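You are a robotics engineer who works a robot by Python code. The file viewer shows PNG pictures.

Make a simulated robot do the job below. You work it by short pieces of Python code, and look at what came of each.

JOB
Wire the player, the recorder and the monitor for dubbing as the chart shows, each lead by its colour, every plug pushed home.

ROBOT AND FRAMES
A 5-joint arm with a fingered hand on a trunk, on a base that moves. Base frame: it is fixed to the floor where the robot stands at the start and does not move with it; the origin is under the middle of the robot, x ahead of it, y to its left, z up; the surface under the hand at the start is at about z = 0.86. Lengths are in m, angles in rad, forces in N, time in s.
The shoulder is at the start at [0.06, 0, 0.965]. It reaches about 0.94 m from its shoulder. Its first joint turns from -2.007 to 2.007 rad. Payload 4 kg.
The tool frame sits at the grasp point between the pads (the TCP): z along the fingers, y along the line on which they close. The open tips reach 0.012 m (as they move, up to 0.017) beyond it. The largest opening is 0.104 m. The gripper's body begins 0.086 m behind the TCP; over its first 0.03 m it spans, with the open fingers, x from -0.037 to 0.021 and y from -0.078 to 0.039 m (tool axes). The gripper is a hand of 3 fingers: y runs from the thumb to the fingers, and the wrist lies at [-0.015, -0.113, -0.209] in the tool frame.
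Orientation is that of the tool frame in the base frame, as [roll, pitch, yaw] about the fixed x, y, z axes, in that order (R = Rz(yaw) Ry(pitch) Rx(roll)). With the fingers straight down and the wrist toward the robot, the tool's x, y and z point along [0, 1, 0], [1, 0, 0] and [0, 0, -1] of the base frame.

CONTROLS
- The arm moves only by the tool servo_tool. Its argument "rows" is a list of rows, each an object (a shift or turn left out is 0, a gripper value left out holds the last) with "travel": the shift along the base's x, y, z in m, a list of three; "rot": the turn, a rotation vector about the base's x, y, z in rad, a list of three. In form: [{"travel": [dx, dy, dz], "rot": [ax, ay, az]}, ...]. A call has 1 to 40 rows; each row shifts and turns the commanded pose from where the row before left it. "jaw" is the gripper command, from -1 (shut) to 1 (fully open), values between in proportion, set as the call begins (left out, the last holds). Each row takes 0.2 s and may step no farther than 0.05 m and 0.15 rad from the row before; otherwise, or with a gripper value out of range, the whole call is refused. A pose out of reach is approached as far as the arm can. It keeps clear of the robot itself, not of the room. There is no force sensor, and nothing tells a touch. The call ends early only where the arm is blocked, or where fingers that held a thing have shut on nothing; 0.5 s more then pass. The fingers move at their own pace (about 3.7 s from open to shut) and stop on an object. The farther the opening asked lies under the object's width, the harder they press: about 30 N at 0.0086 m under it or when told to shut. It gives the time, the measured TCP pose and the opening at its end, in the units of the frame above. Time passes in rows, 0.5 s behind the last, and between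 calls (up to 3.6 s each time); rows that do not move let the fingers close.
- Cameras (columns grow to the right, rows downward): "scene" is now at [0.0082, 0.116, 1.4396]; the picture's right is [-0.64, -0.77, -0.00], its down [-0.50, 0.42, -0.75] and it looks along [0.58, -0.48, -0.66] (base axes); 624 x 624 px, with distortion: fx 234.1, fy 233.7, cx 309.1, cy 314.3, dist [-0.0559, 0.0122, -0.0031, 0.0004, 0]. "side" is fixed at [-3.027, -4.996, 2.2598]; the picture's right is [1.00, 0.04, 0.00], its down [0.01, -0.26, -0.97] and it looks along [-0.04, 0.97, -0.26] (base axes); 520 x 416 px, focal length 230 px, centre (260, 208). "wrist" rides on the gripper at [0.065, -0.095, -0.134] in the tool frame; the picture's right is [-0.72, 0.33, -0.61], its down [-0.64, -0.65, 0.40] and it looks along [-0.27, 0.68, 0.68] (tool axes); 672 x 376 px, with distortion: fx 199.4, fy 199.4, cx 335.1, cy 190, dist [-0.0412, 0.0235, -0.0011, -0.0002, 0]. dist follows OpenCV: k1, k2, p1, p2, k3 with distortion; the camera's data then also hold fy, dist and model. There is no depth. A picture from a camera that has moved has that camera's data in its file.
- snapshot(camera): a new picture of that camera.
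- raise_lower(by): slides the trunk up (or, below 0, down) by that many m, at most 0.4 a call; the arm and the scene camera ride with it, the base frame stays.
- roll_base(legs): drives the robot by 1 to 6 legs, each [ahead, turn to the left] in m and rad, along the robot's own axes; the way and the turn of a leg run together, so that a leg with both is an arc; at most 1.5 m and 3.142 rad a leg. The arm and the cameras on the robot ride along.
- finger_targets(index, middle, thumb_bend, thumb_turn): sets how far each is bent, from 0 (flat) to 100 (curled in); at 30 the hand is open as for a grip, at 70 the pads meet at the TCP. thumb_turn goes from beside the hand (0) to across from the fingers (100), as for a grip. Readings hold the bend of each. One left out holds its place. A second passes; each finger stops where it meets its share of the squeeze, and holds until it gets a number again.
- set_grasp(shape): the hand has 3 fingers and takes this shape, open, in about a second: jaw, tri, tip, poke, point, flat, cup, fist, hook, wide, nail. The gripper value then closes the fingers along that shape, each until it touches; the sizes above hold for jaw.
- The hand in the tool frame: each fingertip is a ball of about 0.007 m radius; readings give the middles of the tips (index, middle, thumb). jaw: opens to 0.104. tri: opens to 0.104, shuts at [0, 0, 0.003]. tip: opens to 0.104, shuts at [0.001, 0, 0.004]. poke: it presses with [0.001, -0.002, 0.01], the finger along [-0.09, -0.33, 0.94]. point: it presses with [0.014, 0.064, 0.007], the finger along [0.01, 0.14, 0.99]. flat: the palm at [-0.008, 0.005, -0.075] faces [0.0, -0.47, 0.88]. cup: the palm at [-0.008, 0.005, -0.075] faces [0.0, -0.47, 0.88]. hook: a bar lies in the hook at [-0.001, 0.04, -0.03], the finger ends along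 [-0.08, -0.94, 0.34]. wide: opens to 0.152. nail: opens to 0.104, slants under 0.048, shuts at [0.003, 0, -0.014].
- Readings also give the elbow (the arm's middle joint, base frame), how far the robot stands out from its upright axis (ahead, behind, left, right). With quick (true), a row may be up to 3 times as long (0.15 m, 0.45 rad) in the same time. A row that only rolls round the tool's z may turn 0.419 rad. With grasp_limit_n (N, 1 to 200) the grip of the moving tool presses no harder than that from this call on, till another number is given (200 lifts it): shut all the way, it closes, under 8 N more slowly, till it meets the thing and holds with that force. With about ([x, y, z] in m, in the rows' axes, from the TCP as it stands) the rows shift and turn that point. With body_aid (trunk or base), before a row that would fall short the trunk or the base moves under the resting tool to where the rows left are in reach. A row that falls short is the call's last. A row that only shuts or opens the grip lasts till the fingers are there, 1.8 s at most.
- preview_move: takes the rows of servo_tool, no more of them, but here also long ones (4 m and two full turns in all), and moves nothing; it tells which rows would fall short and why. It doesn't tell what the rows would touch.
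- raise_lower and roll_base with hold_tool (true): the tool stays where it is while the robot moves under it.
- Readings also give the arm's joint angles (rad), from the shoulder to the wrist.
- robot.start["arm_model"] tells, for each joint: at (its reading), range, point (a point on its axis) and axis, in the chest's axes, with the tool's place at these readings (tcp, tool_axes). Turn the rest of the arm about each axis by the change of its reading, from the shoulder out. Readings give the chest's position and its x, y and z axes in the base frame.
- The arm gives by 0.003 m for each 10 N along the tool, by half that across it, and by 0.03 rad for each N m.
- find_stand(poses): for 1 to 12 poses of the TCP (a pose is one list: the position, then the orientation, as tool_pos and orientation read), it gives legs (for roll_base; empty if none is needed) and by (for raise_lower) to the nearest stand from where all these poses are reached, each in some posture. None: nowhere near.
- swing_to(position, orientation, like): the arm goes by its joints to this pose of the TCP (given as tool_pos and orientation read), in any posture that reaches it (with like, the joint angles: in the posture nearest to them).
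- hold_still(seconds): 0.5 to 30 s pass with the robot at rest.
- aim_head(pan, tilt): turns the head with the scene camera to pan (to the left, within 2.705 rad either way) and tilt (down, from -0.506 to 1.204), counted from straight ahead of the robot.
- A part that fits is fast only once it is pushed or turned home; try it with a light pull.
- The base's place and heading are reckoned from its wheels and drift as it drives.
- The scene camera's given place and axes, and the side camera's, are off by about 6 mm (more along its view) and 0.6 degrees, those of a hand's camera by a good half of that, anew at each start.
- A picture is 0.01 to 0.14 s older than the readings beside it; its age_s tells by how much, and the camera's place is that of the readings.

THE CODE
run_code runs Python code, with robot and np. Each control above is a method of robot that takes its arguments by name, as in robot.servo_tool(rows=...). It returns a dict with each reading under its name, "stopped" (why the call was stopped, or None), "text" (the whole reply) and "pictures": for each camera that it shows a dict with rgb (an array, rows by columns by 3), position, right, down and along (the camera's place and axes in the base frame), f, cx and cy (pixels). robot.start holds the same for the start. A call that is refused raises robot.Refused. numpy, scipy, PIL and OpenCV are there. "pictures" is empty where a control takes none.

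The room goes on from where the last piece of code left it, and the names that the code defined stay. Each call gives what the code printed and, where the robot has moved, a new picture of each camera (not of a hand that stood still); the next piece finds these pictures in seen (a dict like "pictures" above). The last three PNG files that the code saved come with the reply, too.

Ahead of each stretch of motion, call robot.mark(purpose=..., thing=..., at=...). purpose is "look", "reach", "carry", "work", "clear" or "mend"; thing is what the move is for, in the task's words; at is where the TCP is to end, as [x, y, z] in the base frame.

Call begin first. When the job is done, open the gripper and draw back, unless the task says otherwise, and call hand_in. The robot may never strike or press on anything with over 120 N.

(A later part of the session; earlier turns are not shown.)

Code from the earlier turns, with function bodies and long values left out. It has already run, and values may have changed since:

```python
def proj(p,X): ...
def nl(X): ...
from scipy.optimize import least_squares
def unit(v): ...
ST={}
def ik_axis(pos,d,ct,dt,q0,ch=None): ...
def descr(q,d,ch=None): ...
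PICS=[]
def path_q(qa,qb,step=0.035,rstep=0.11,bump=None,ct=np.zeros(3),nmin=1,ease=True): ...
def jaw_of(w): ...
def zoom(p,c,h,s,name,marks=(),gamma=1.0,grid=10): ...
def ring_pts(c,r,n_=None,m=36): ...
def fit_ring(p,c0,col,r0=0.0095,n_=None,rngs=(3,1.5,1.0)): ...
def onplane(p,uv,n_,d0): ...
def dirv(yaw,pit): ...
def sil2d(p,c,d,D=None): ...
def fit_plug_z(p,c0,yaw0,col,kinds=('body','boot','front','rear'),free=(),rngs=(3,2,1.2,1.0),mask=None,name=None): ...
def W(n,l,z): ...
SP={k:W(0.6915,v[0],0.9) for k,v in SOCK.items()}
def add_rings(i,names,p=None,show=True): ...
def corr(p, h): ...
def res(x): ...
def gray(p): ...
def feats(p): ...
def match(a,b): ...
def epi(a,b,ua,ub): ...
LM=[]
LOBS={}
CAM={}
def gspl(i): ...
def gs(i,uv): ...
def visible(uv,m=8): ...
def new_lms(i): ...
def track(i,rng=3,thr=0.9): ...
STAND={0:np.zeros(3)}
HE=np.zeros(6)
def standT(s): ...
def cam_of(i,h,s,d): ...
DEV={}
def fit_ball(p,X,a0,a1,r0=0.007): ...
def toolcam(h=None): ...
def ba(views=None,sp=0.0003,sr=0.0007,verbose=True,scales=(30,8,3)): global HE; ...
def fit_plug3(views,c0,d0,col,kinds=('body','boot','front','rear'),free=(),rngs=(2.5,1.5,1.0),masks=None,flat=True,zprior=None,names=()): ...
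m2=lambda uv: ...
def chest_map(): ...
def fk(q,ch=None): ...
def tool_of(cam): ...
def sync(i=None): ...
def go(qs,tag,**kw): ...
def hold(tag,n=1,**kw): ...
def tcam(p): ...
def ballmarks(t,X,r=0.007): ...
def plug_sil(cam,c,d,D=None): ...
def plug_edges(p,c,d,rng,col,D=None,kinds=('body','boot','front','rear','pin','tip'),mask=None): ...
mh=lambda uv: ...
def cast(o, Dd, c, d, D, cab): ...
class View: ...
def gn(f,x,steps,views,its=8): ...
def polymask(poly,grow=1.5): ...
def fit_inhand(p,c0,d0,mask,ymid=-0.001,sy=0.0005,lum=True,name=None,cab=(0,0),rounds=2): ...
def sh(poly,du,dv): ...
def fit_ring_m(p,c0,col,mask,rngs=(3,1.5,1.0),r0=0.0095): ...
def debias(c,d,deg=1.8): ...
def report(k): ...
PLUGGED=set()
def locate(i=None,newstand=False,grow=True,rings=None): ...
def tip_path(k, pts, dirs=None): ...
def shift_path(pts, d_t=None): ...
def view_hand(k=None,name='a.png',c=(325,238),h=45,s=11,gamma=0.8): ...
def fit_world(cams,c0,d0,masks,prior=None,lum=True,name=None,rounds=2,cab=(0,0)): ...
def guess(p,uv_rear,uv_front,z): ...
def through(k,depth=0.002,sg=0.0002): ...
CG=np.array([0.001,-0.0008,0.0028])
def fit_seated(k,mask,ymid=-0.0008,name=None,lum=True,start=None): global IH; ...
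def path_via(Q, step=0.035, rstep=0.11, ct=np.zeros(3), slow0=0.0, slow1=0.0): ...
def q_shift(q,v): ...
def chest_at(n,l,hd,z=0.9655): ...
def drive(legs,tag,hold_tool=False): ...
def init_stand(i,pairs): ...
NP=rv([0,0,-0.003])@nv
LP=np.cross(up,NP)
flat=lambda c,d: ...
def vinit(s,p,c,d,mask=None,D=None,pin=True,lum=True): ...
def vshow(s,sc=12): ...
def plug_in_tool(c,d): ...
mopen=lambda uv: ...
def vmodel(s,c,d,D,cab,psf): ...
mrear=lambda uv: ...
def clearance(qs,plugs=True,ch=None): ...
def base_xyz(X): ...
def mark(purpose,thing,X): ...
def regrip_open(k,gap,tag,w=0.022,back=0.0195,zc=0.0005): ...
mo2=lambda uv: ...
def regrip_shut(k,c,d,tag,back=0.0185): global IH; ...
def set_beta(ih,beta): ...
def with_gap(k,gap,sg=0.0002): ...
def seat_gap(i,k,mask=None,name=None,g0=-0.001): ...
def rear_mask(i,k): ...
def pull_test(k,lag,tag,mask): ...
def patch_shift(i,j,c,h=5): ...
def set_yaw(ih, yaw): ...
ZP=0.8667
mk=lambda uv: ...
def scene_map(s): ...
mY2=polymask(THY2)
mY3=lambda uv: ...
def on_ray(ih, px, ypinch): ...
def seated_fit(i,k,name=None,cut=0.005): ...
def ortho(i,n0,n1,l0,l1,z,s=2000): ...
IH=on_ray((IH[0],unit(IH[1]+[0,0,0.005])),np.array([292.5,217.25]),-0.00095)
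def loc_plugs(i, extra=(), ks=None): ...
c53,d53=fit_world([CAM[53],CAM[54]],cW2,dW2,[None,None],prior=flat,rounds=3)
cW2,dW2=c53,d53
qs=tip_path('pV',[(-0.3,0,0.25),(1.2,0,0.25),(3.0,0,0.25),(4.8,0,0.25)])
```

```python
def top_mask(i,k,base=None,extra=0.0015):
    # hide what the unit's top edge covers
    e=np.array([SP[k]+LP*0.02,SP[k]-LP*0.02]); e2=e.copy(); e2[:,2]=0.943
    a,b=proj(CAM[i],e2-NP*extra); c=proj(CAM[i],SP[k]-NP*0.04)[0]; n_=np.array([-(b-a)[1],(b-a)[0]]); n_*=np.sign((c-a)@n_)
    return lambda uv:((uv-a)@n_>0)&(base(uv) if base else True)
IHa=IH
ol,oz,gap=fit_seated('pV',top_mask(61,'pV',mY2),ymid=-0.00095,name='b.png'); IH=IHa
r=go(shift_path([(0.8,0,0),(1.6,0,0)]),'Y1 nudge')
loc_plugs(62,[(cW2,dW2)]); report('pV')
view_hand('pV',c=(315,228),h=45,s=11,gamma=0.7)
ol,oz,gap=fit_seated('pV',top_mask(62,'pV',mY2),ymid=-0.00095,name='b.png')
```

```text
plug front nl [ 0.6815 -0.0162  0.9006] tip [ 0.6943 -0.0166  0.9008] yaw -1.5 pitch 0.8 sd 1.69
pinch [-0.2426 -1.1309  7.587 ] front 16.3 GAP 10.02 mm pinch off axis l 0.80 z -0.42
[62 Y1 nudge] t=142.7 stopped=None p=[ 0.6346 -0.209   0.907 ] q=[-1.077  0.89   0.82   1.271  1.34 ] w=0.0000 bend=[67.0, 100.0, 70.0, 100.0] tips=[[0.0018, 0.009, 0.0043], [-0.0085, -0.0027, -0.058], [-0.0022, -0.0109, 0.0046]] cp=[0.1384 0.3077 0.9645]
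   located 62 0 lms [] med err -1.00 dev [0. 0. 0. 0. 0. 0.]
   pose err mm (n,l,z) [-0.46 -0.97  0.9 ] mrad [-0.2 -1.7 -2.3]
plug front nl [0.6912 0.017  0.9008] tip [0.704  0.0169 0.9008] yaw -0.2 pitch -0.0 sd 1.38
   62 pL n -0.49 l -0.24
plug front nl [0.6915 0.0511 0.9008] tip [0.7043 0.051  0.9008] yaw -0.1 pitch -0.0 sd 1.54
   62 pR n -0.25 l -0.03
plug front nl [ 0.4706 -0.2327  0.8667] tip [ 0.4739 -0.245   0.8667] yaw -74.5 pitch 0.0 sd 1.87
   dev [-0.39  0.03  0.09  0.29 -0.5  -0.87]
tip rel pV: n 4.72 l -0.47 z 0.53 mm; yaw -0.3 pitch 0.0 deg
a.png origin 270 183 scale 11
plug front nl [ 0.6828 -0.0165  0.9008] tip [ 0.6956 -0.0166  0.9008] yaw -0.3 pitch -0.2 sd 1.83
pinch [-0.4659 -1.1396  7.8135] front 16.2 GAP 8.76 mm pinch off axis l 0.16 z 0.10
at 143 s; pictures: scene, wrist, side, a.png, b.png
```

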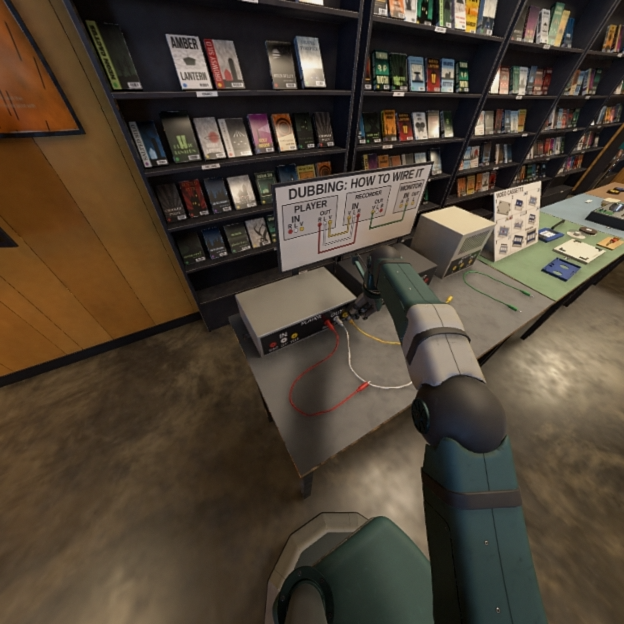

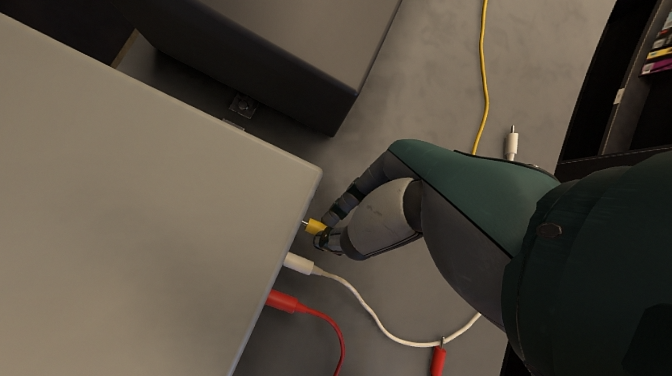

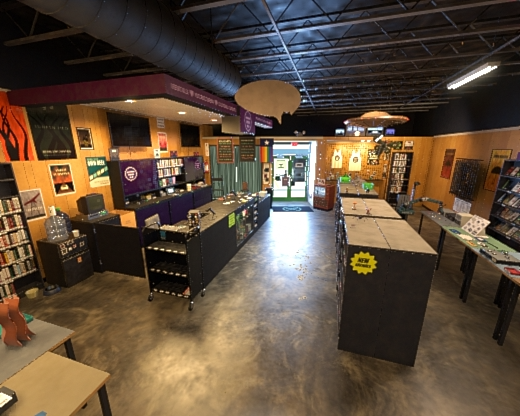

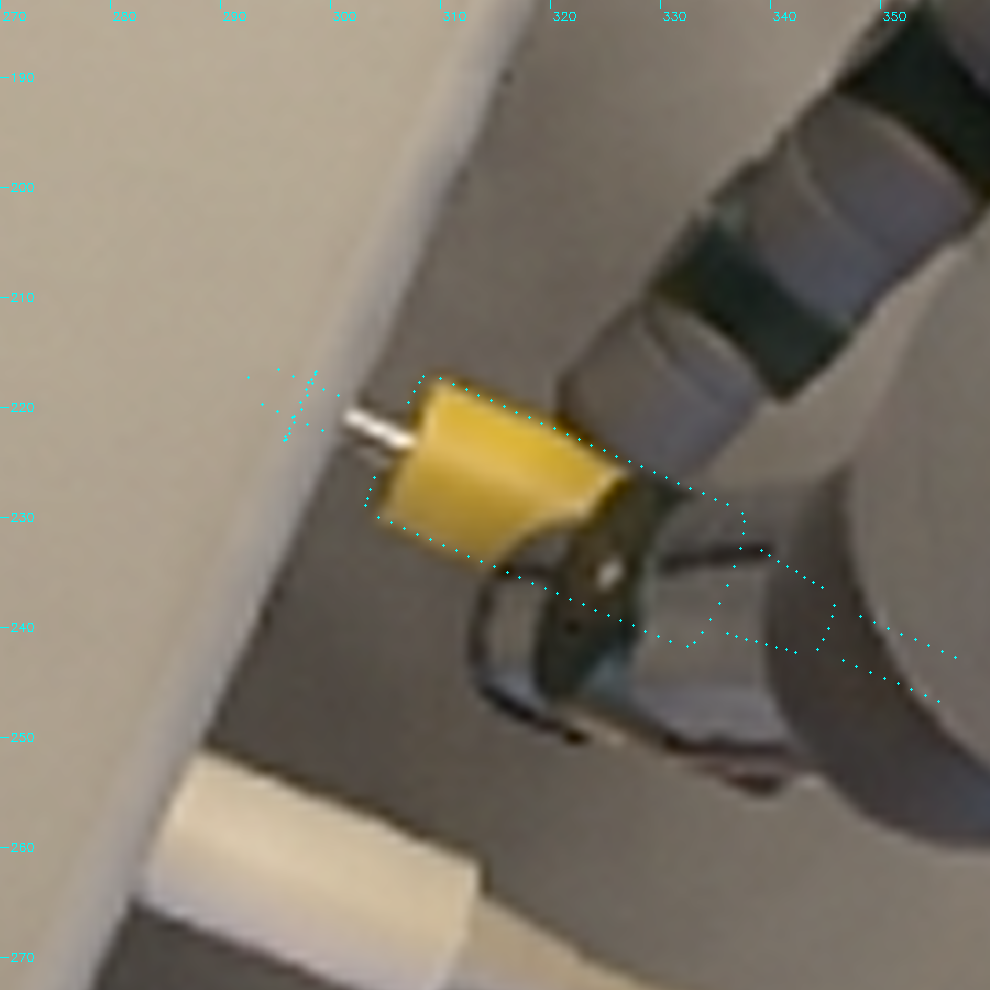

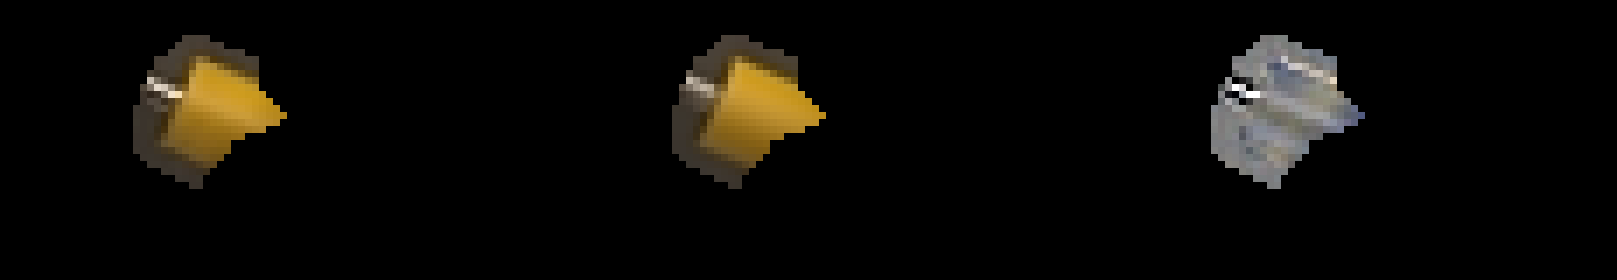

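```python
def regrip2(k,gap,tag,beta,w=0.021,back=0.0205,zc=0.0028,dry=False):
    dt=NP@ST['RR']; b=np.radians(beta); dt=unit([np.sign(dt[0])*np.cos(b),0.35*dt[1],np.sin(b)])
    qb,e=ik_axis(SP[k]-NP*(gap+back),NP,np.array([0.0005,-0.0008,zc]),dt,ST['qc']); assert e<1e-4
    qs=path_q(ST['qc'],qb,step=0.004,rstep=0.08,ct=CG); clearance(qs); print(descr(qb,NP))
    if dry: return
    return go([qs[0]]*2+qs,tag,jaw=jaw_of(w))
mark('work','yellow lead',SP['pV']-NP*0.021)
r=regrip2('pV',0.0088,'Y1 regrip open',23)
loc_plugs(63,[(cW2,dW2)])
c0=SP['pV']-NP*0.0088
zoom(CAM[63],(315,228),45,11,'a.png',marks=sil2d(CAM[63],c0,NP)[0],gamma=0.7); plug_in_tool(c0,NP);
```

```text
clear mm: {'player': (16, 't0', 0), 'rec': (43, 'i3', 0), 'table': (32, 'i1', 3), 'pL': (11, 't0', 3), 'pR': (44, 't0', 3)} rows 3
q=[-1.075  0.715  1.168  0.93   1.341] beta=23.0 phi=30.8 cam=[ 0.6723 -0.0135  1.0787]
[63 Y1 regrip open] t=145.0 stopped=None p=[ 0.6324 -0.2061  0.9019] q=[-1.079  0.723  1.154  0.939  1.34 ] w=0.0219 bend=[61.0, 93.0, 62.0, 100.0] tips=[[0.0005, 0.0181, 0.0042], [-0.009, -0.004, -0.0466], [0.0004, -0.0192, 0.003]] cp=[0.1388 0.3076 0.9644]
   located 63 0 lms [] med err -1.00 dev [0. 0. 0. 0. 0. 0.]
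   pose err mm (n,l,z) [1.88 1.03 0.08] mrad [2.4 4.6 3.9]
plug front nl [0.692  0.0515 0.9008] tip [0.7048 0.0515 0.9008] yaw 0.1 pitch -0.0 sd 1.62
   63 pR n 0.22 l 0.38
plug front nl [ 0.4719 -0.2326  0.8667] tip [ 0.4752 -0.245   0.8667] yaw -74.8 pitch -0.0 sd 1.74
   dev [ 0.27 -0.08  0.23  0.05  0.46  0.59]
a.png origin 270 183 scale 11
plug in tool: pinch [ 0.93 -0.2   2.45] front 18.7 beta 22.6 yaw -2.5 tips above axis 33.03
at 145 s; pictures: scene, wrist, side, a.png
```

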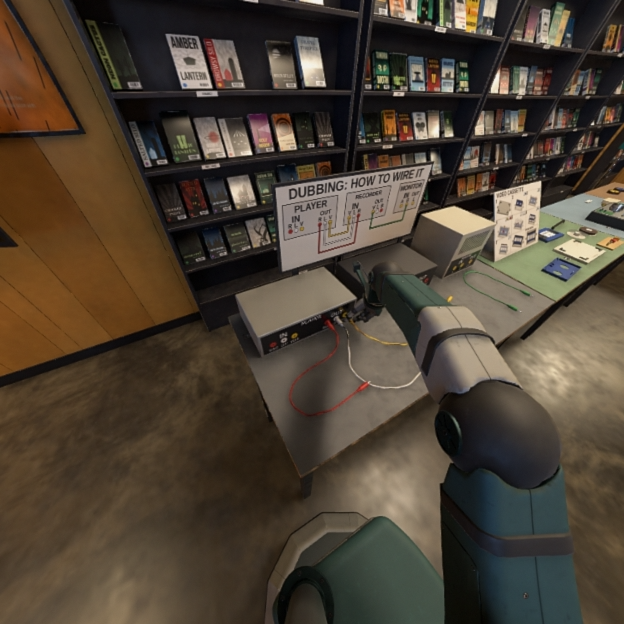

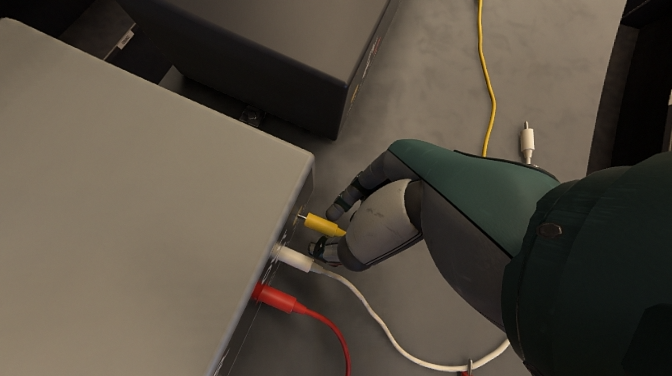

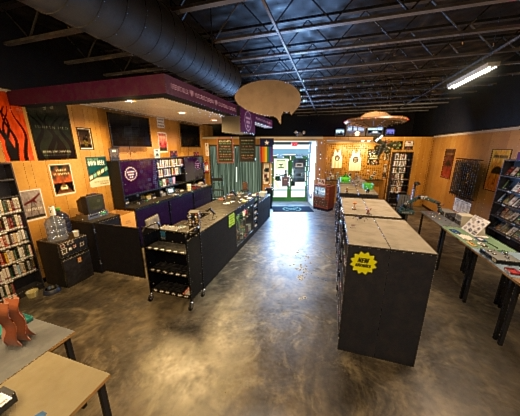

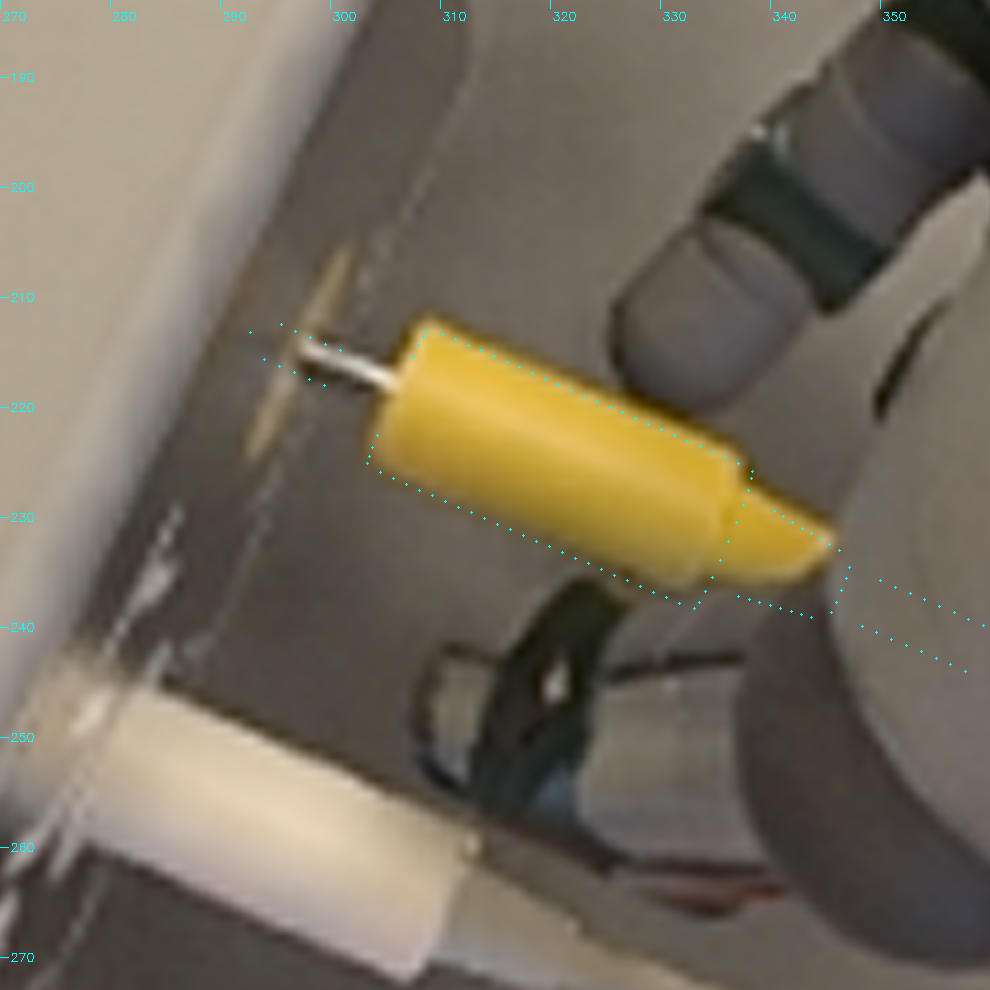

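```python
mo3=polymask([(307,255),(308,243),(316,241),(322,235),(327,237),(340,236),(346,231),(348,220),(356,205),(420,185),(420,280),(307,280)])
c,d=fit_world([CAM[63]],c0,NP,[mo3],prior=through('pV'),rounds=3); IH=plug_in_tool(c,d)
r=hold('Y1 regrip shut',1,jaw=-1,grasp_limit_n=8)
loc_plugs(64,[(cW2,dW2)])
view_hand('pV',c=(315,228),h=45,s=11,gamma=0.7)
```

```text
plug front nl [ 0.6836 -0.0168  0.9   ] tip [ 0.6964 -0.0165  0.901 ] yaw 1.5 pitch 4.4 sd 1.78
plug in tool: pinch [0.51 1.59 3.97] front 19.5 beta 19.5 yaw -6.0 tips above axis 33.03
[64 Y1 regrip shut] t=146.5 stopped=None p=[ 0.6328 -0.206   0.9012] q=[-1.077  0.724  1.152  0.941  1.34 ] w=0.0077 bend=[67.0, 96.0, 67.0, 100.0] tips=[[0.0011, 0.0106, 0.0036], [-0.0085, -0.0032, -0.0535], [-0.0003, -0.0103, 0.0032]] cp=[0.1387 0.3076 0.9644]
   located 64 0 lms [] med err -1.00 dev [0. 0. 0. 0. 0. 0.]
plug front nl [0.6917 0.0179 0.9008] tip [0.7045 0.0178 0.9008] yaw -0.1 pitch -0.0 sd 1.47
   64 pL n -0.00 l 0.66
plug front nl [0.692  0.052  0.9008] tip [0.7048 0.052  0.9008] yaw 0.2 pitch -0.0 sd 1.61
   64 pR n 0.24 l 0.87
plug front nl [ 0.4709 -0.2327  0.8667] tip [ 0.474  -0.2451  0.8667] yaw -75.6 pitch -0.0 sd 1.75
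   dev [ 0.26 -0.29  0.72  0.32  0.1   0.11]
a.png origin 270 183 scale 11
at 146 s; pictures: scene, wrist, side, a.png
```

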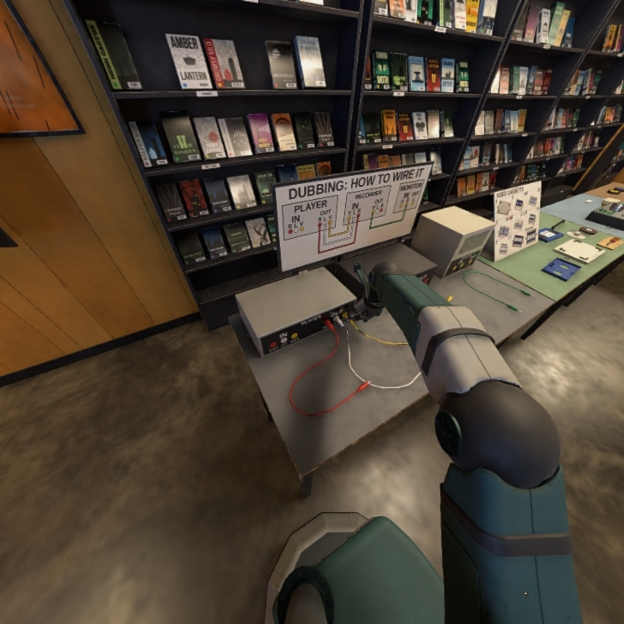

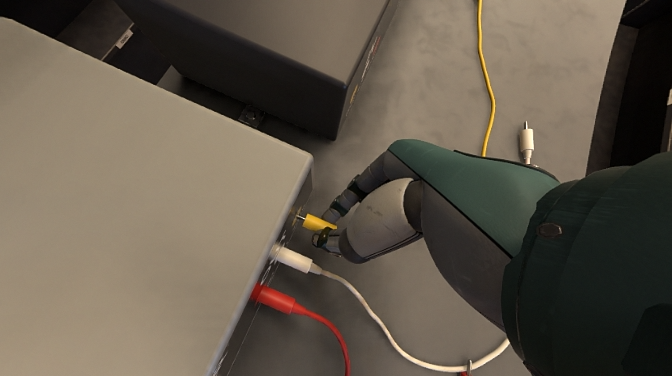

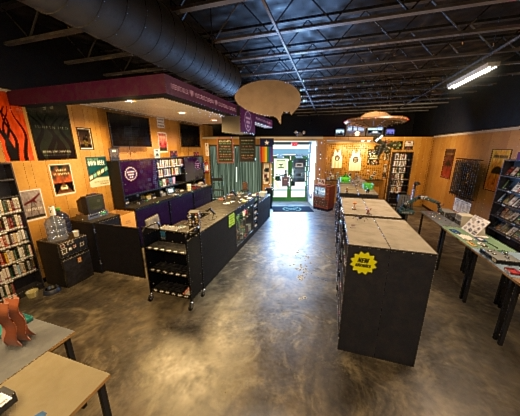

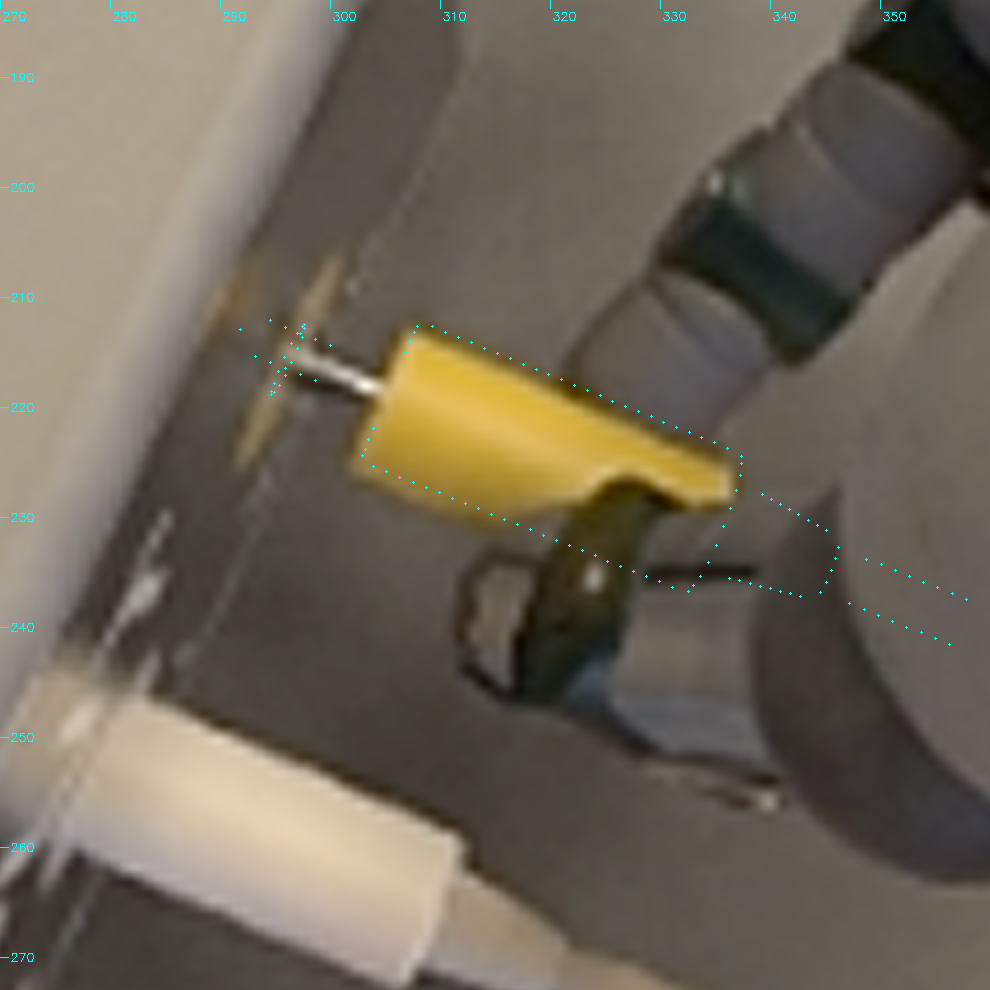

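```python
THY4=[(311,247),(311.5,235),(316,230.5),(322,228.5),(326,226.3),(330,227),(334,229.5),(342,229),(347,225),(350,208),(420,185),(420,280),(311,280)]
IDX4=[(321,217),(322,212),(330,206),(345,195),(350,205),(336,221),(331,220.5)]
mY4=lambda uv:polymask(THY4)(uv)
for ym in (0.0002,-0.0005):
    ol,oz,gap=fit_seated('pV',mY4,ymid=ym,name='b.png')
ol,oz,gap=fit_seated('pV',mY4,ymid=-0.0001,name='b.png')
```

```text
plug front nl [ 0.6839 -0.0166  0.9   ] tip [ 0.6966 -0.0166  0.9011] yaw 0.1 pitch 5.1 sd 1.87
pinch [0.4764 0.2592 4.6908] front 19.8 GAP 7.67 mm pinch off axis l -0.03 z -2.60
plug front nl [ 0.6837 -0.0165  0.9004] tip [ 0.6964 -0.0166  0.9009] yaw 0.0 pitch 2.2 sd 1.87
pinch [ 0.7601 -0.5539  3.4784] front 19.7 GAP 7.90 mm pinch off axis l 0.04 z -1.12
plug front nl [ 0.6838 -0.0165  0.9001] tip [ 0.6966 -0.0165  0.901 ] yaw 0.1 pitch 3.9 sd 1.91
pinch [ 0.5673 -0.067   4.2178] front 19.8 GAP 7.74 mm pinch off axis l 0.01 z -2.02
at 146 s; pictures: b.png
```

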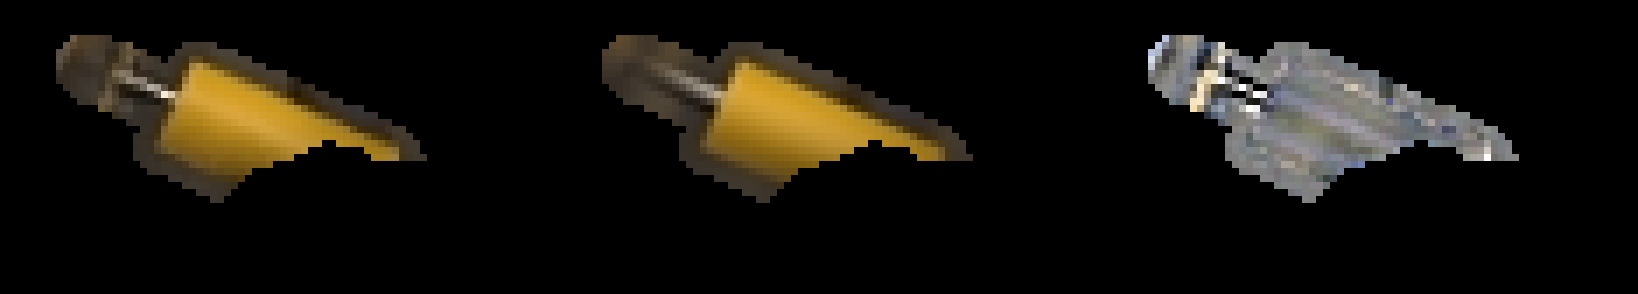

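```python
r=go(shift_path([(0.5,0,0.7),(2,0,1.2),(4,0,1.2),(6,0,1.2),(8,0,1.2)]),'Y1 push',grasp_limit_n=16)
loc_plugs(65,[(cW2,dW2)])
view_hand('pV',c=(315,228),h=45,s=11,gamma=0.7)
ol,oz,gap=fit_seated('pV',mY4,ymid=-0.0004,name='b.png')
```

```text
[65 Y1 push] t=148.0 stopped=None p=[ 0.6371 -0.207   0.9048] q=[-1.082  0.742  1.119  0.956  1.346] w=0.0068 bend=[66.0, 100.0, 68.0, 100.0] tips=[[0.0008, 0.0102, 0.0034], [-0.0089, -0.0018, -0.0575], [-0.0003, -0.0093, 0.0025]] cp=[0.1377 0.3077 0.9653]
   located 65 0 lms [] med err -1.00 dev [0. 0. 0. 0. 0. 0.]
   pose err mm (n,l,z) [-3.09 -0.05  0.5 ] mrad [-1.1 -1.2 -1.3]
plug front nl [0.6913 0.0175 0.9008] tip [0.7041 0.0174 0.9008] yaw -0.2 pitch -0.0 sd 1.75
   65 pL n -0.39 l 0.30
plug front nl [0.6916 0.0514 0.9008] tip [0.7044 0.0513 0.9008] yaw -0.1 pitch -0.0 sd 1.70
   65 pR n -0.20 l 0.29
plug front nl [ 0.4714 -0.2319  0.8667] tip [ 0.4746 -0.2443  0.8667] yaw -75.6 pitch 0.0 sd 1.69
   dev [-0.15 -0.37 -0.14  0.49  0.29  0.06]
a.png origin 270 183 scale 11
plug front nl [ 0.6864 -0.0167  0.901 ] tip [ 0.6992 -0.0164  0.9007] yaw 1.5 pitch -1.3 sd 2.10
pinch [ 0.6851 -0.2562  3.5618] front 17.3 GAP 5.11 mm pinch off axis l -0.56 z 0.53
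at 148 s; pictures: scene, wrist, side, a.png, b.png
```

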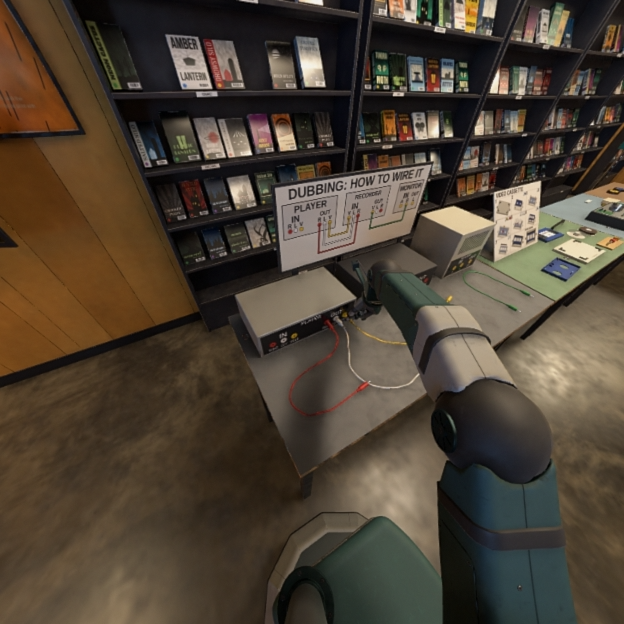

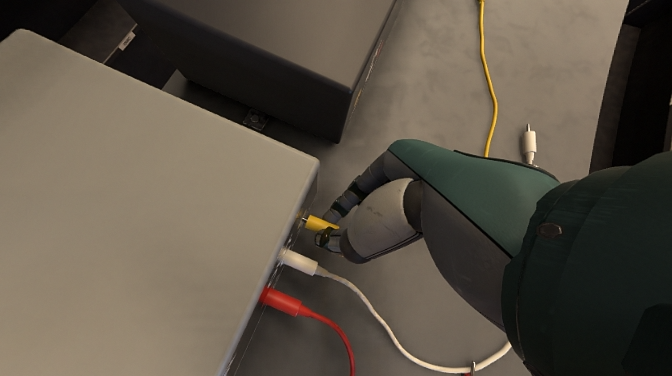

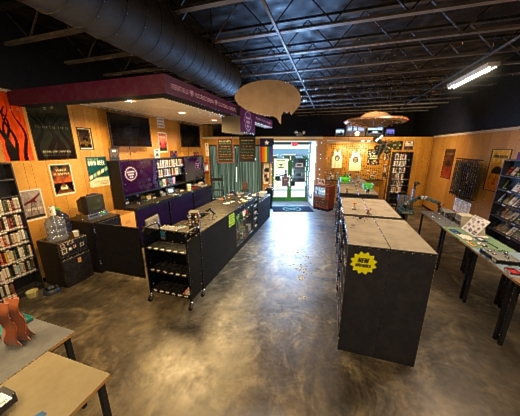

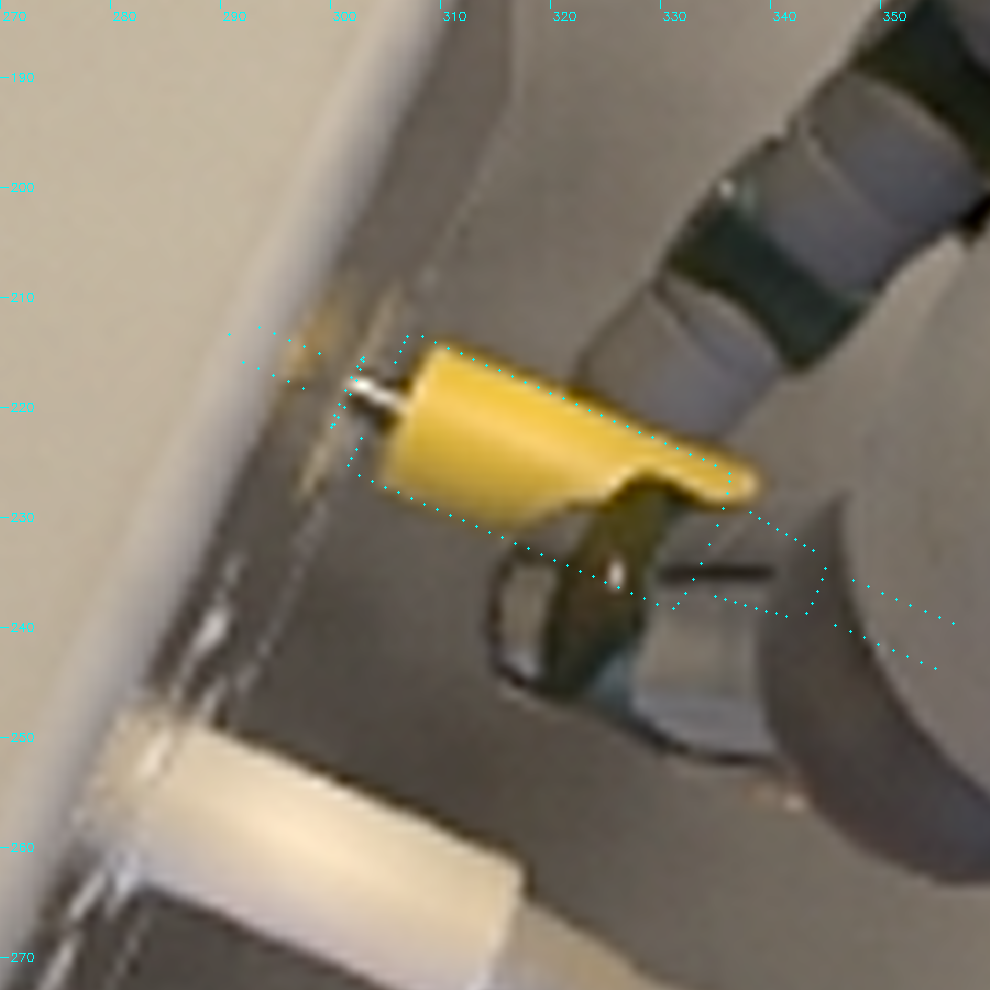

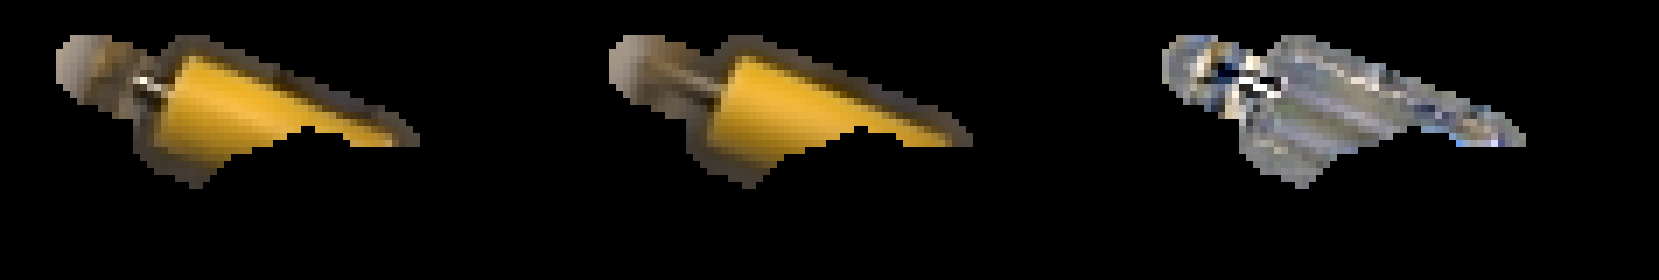

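```python
r=go(shift_path([(1,0.2,-0.2),(3,0.3,-0.3),(5,0.3,-0.3),(7,0.3,-0.3),(9,0.3,-0.3)]),'Y1 home',grasp_limit_n=22)
loc_plugs(66,[(cW2,dW2)])
view_hand('pV',c=(315,228),h=45,s=11,gamma=0.7)
mY5=polymask(sh(THY4,2.5,-0.5))
def front_cut(i,k,base,cut=0.003):
    a,b,c0=proj(CAM[i],[SP[k],SP[k]-NP*0.02,SP[k]-NP*cut]); return lambda uv:((uv-c0)@(a-b)<0)&base(uv)
ol,oz,gap=fit_seated('pV',mY5,ymid=-0.0004,name='b.png')
```

```text
[66 Y1 home] t=149.5 stopped=None p=[ 0.6422 -0.2094  0.9042] q=[-1.086  0.768  1.07   0.984  1.351] w=0.0054 bend=[67.0, 100.0, 68.0, 100.0] tips=[[0.0006, 0.0097, 0.0047], [-0.0089, -0.0018, -0.0575], [-0.0024, -0.0085, 0.0017]] cp=[0.1372 0.3079 0.9654]
   located 66 0 lms [] med err -1.00 dev [0. 0. 0. 0. 0. 0.]
   pose err mm (n,l,z) [-1.79 -0.13  0.93] mrad [ 2.7  2.7 -2.8]
plug front nl [0.6927 0.0175 0.9008] tip [0.7055 0.0173 0.9008] yaw -0.5 pitch -0.0 sd 1.39
   66 pL n 1.04 l 0.34
plug front nl [0.693  0.0515 0.9008] tip [0.7058 0.0515 0.9008] yaw 0.1 pitch -0.0 sd 1.56
   66 pR n 1.24 l 0.40
plug front nl [ 0.472  -0.2322  0.8667] tip [ 0.4752 -0.2446  0.8667] yaw -75.3 pitch -0.0 sd 1.71
   dev [ 1.03  0.14  0.3  -0.16  0.06 -1.12]
a.png origin 270 183 scale 11
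plug front nl [ 0.6933 -0.0166  0.9008] tip [ 0.7061 -0.0164  0.9002] yaw 1.1 pitch -2.6 sd 2.09
pinch [ 0.5407 -0.4765  3.8003] front 18.1 GAP -1.75 mm pinch off axis l -0.38 z 0.82
at 149 s; pictures: scene, wrist, side, a.png, b.png
```

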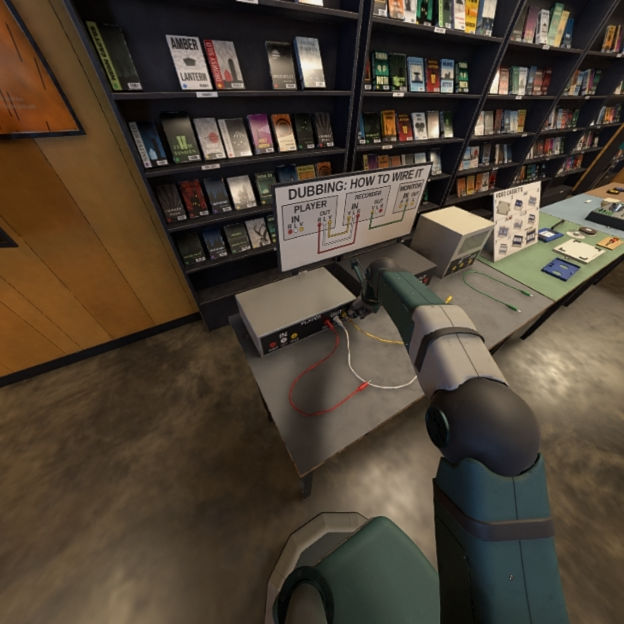

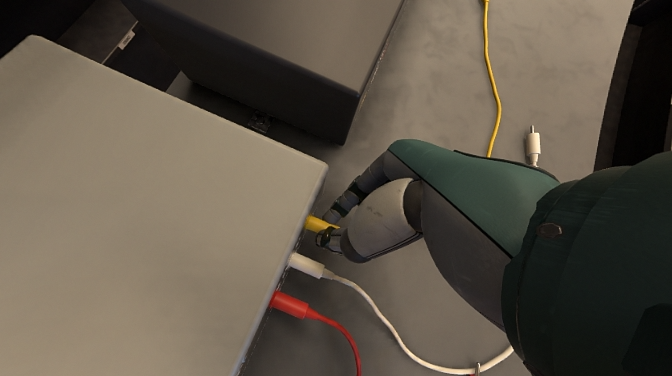

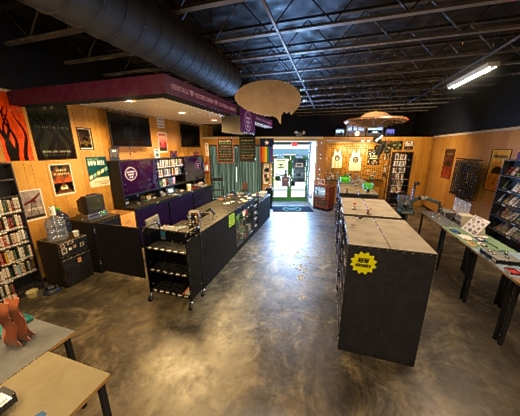

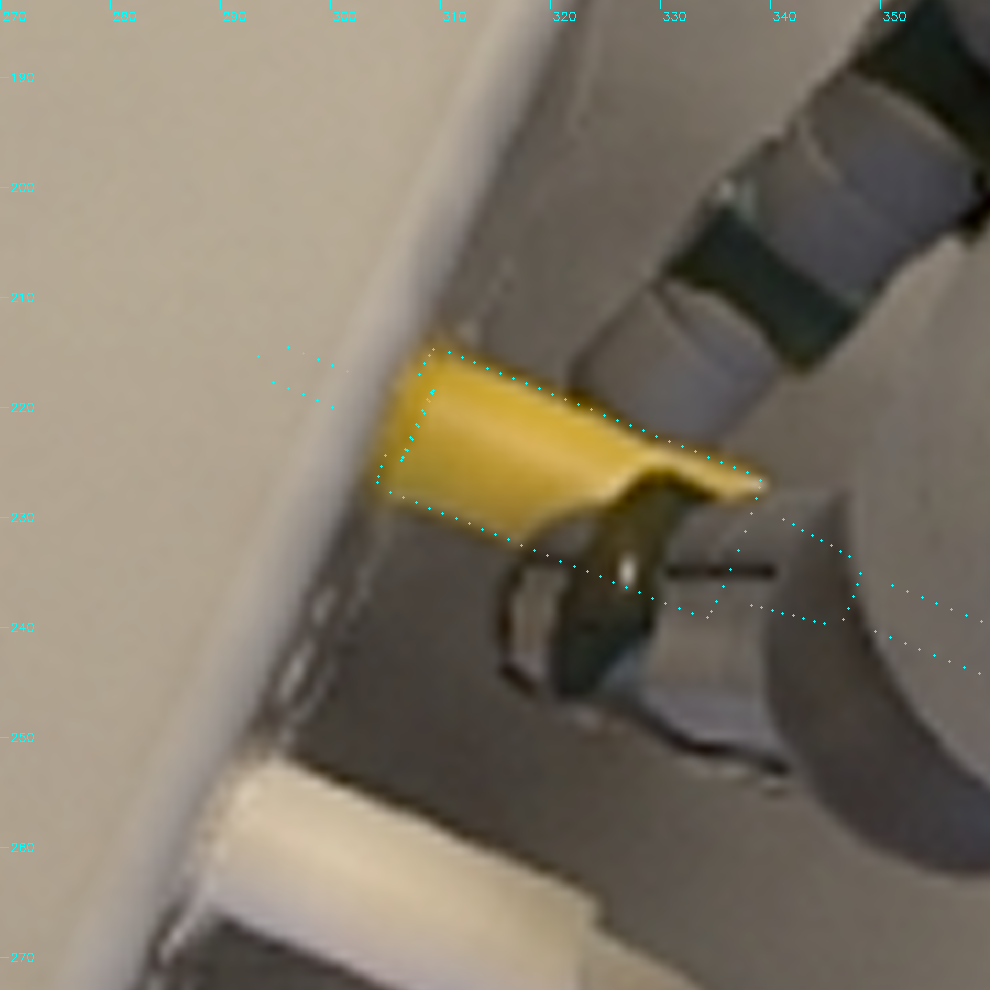

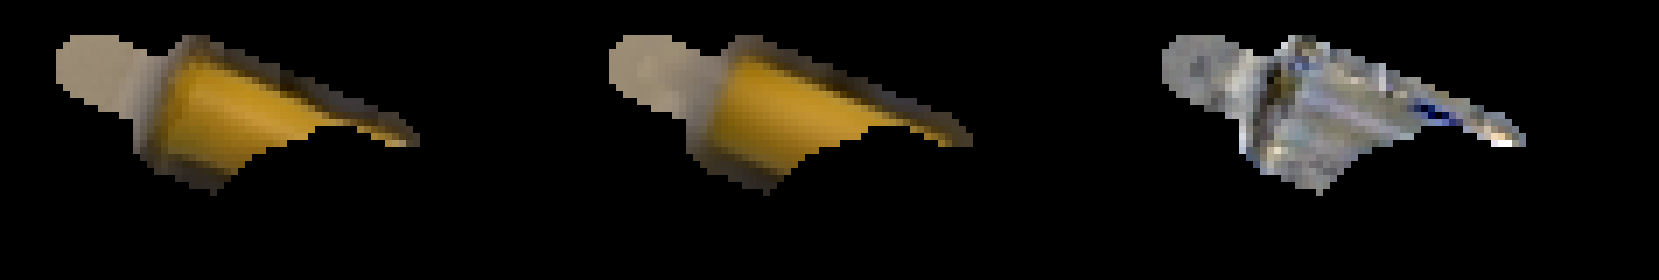

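```python
lag=7.2
r=go(shift_path([(-lag*0.5,0,0),(-lag*0.85,0,0),(-lag,0,0),(-lag-1.2,0,0),(-lag-2.4,0,0)]),'Y1 pull',grasp_limit_n=3)
loc_plugs(67,[(cW2,dW2)])
zoom(CAM[67],(315,228),45,11,'a.png',marks=np.r_[sil2d(CAM[67],SP['pV'],NP)[0],sil2d(CAM[67],SP['pL'],NP)[0]],gamma=0.7)
plug_in_tool(SP['pV'],NP)
seat_gap(67,'pV',front_cut(67,'pV',mY4),g0=0)
```

```text
[67 Y1 pull] t=151.0 stopped=None p=[ 0.6403 -0.2079  0.9041] q=[-1.084  0.745  1.11   0.958  1.347] w=0.0051 bend=[65.0, 99.0, 68.0, 100.0] tips=[[0.0007, 0.0112, 0.0053], [-0.0087, -0.0031, -0.0548], [0.001, -0.0105, 0.0029]] cp=[0.138  0.3066 0.9662]
   located 67 0 lms [] med err -1.00 dev [0. 0. 0. 0. 0. 0.]
   pose err mm (n,l,z) [7.03 0.36 0.68] mrad [-4.7 -4.2  2.3]
plug front nl [0.6921 0.0168 0.9008] tip [0.7049 0.0167 0.9008] yaw -0.3 pitch -0.0 sd 1.35
   67 pL n 0.49 l -0.33
plug front nl [0.6922 0.051  0.9008] tip [0.705  0.051  0.9008] yaw 0.2 pitch -0.0 sd 1.56
   67 pR n 0.41 l -0.11
plug front nl [ 0.4709 -0.2345  0.8667] tip [ 0.4743 -0.2468  0.8667] yaw -74.4 pitch 0.0 sd 1.68
   dev [ 0.3   0.62  0.86 -0.93 -0.6   0.48]
a.png origin 270 183 scale 11
plug in tool: pinch [0.31 0.2  3.98] front 19.5 beta 22.8 yaw -2.5 tips above axis 34.66
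plug front nl [ 0.6919 -0.0164  0.9008] tip [ 0.7047 -0.0165  0.9008] yaw -0.3 pitch 0.0 sd 2.01
pV seated gap -0.35 mm
at 151 s; pictures: scene, wrist, side, a.png
```

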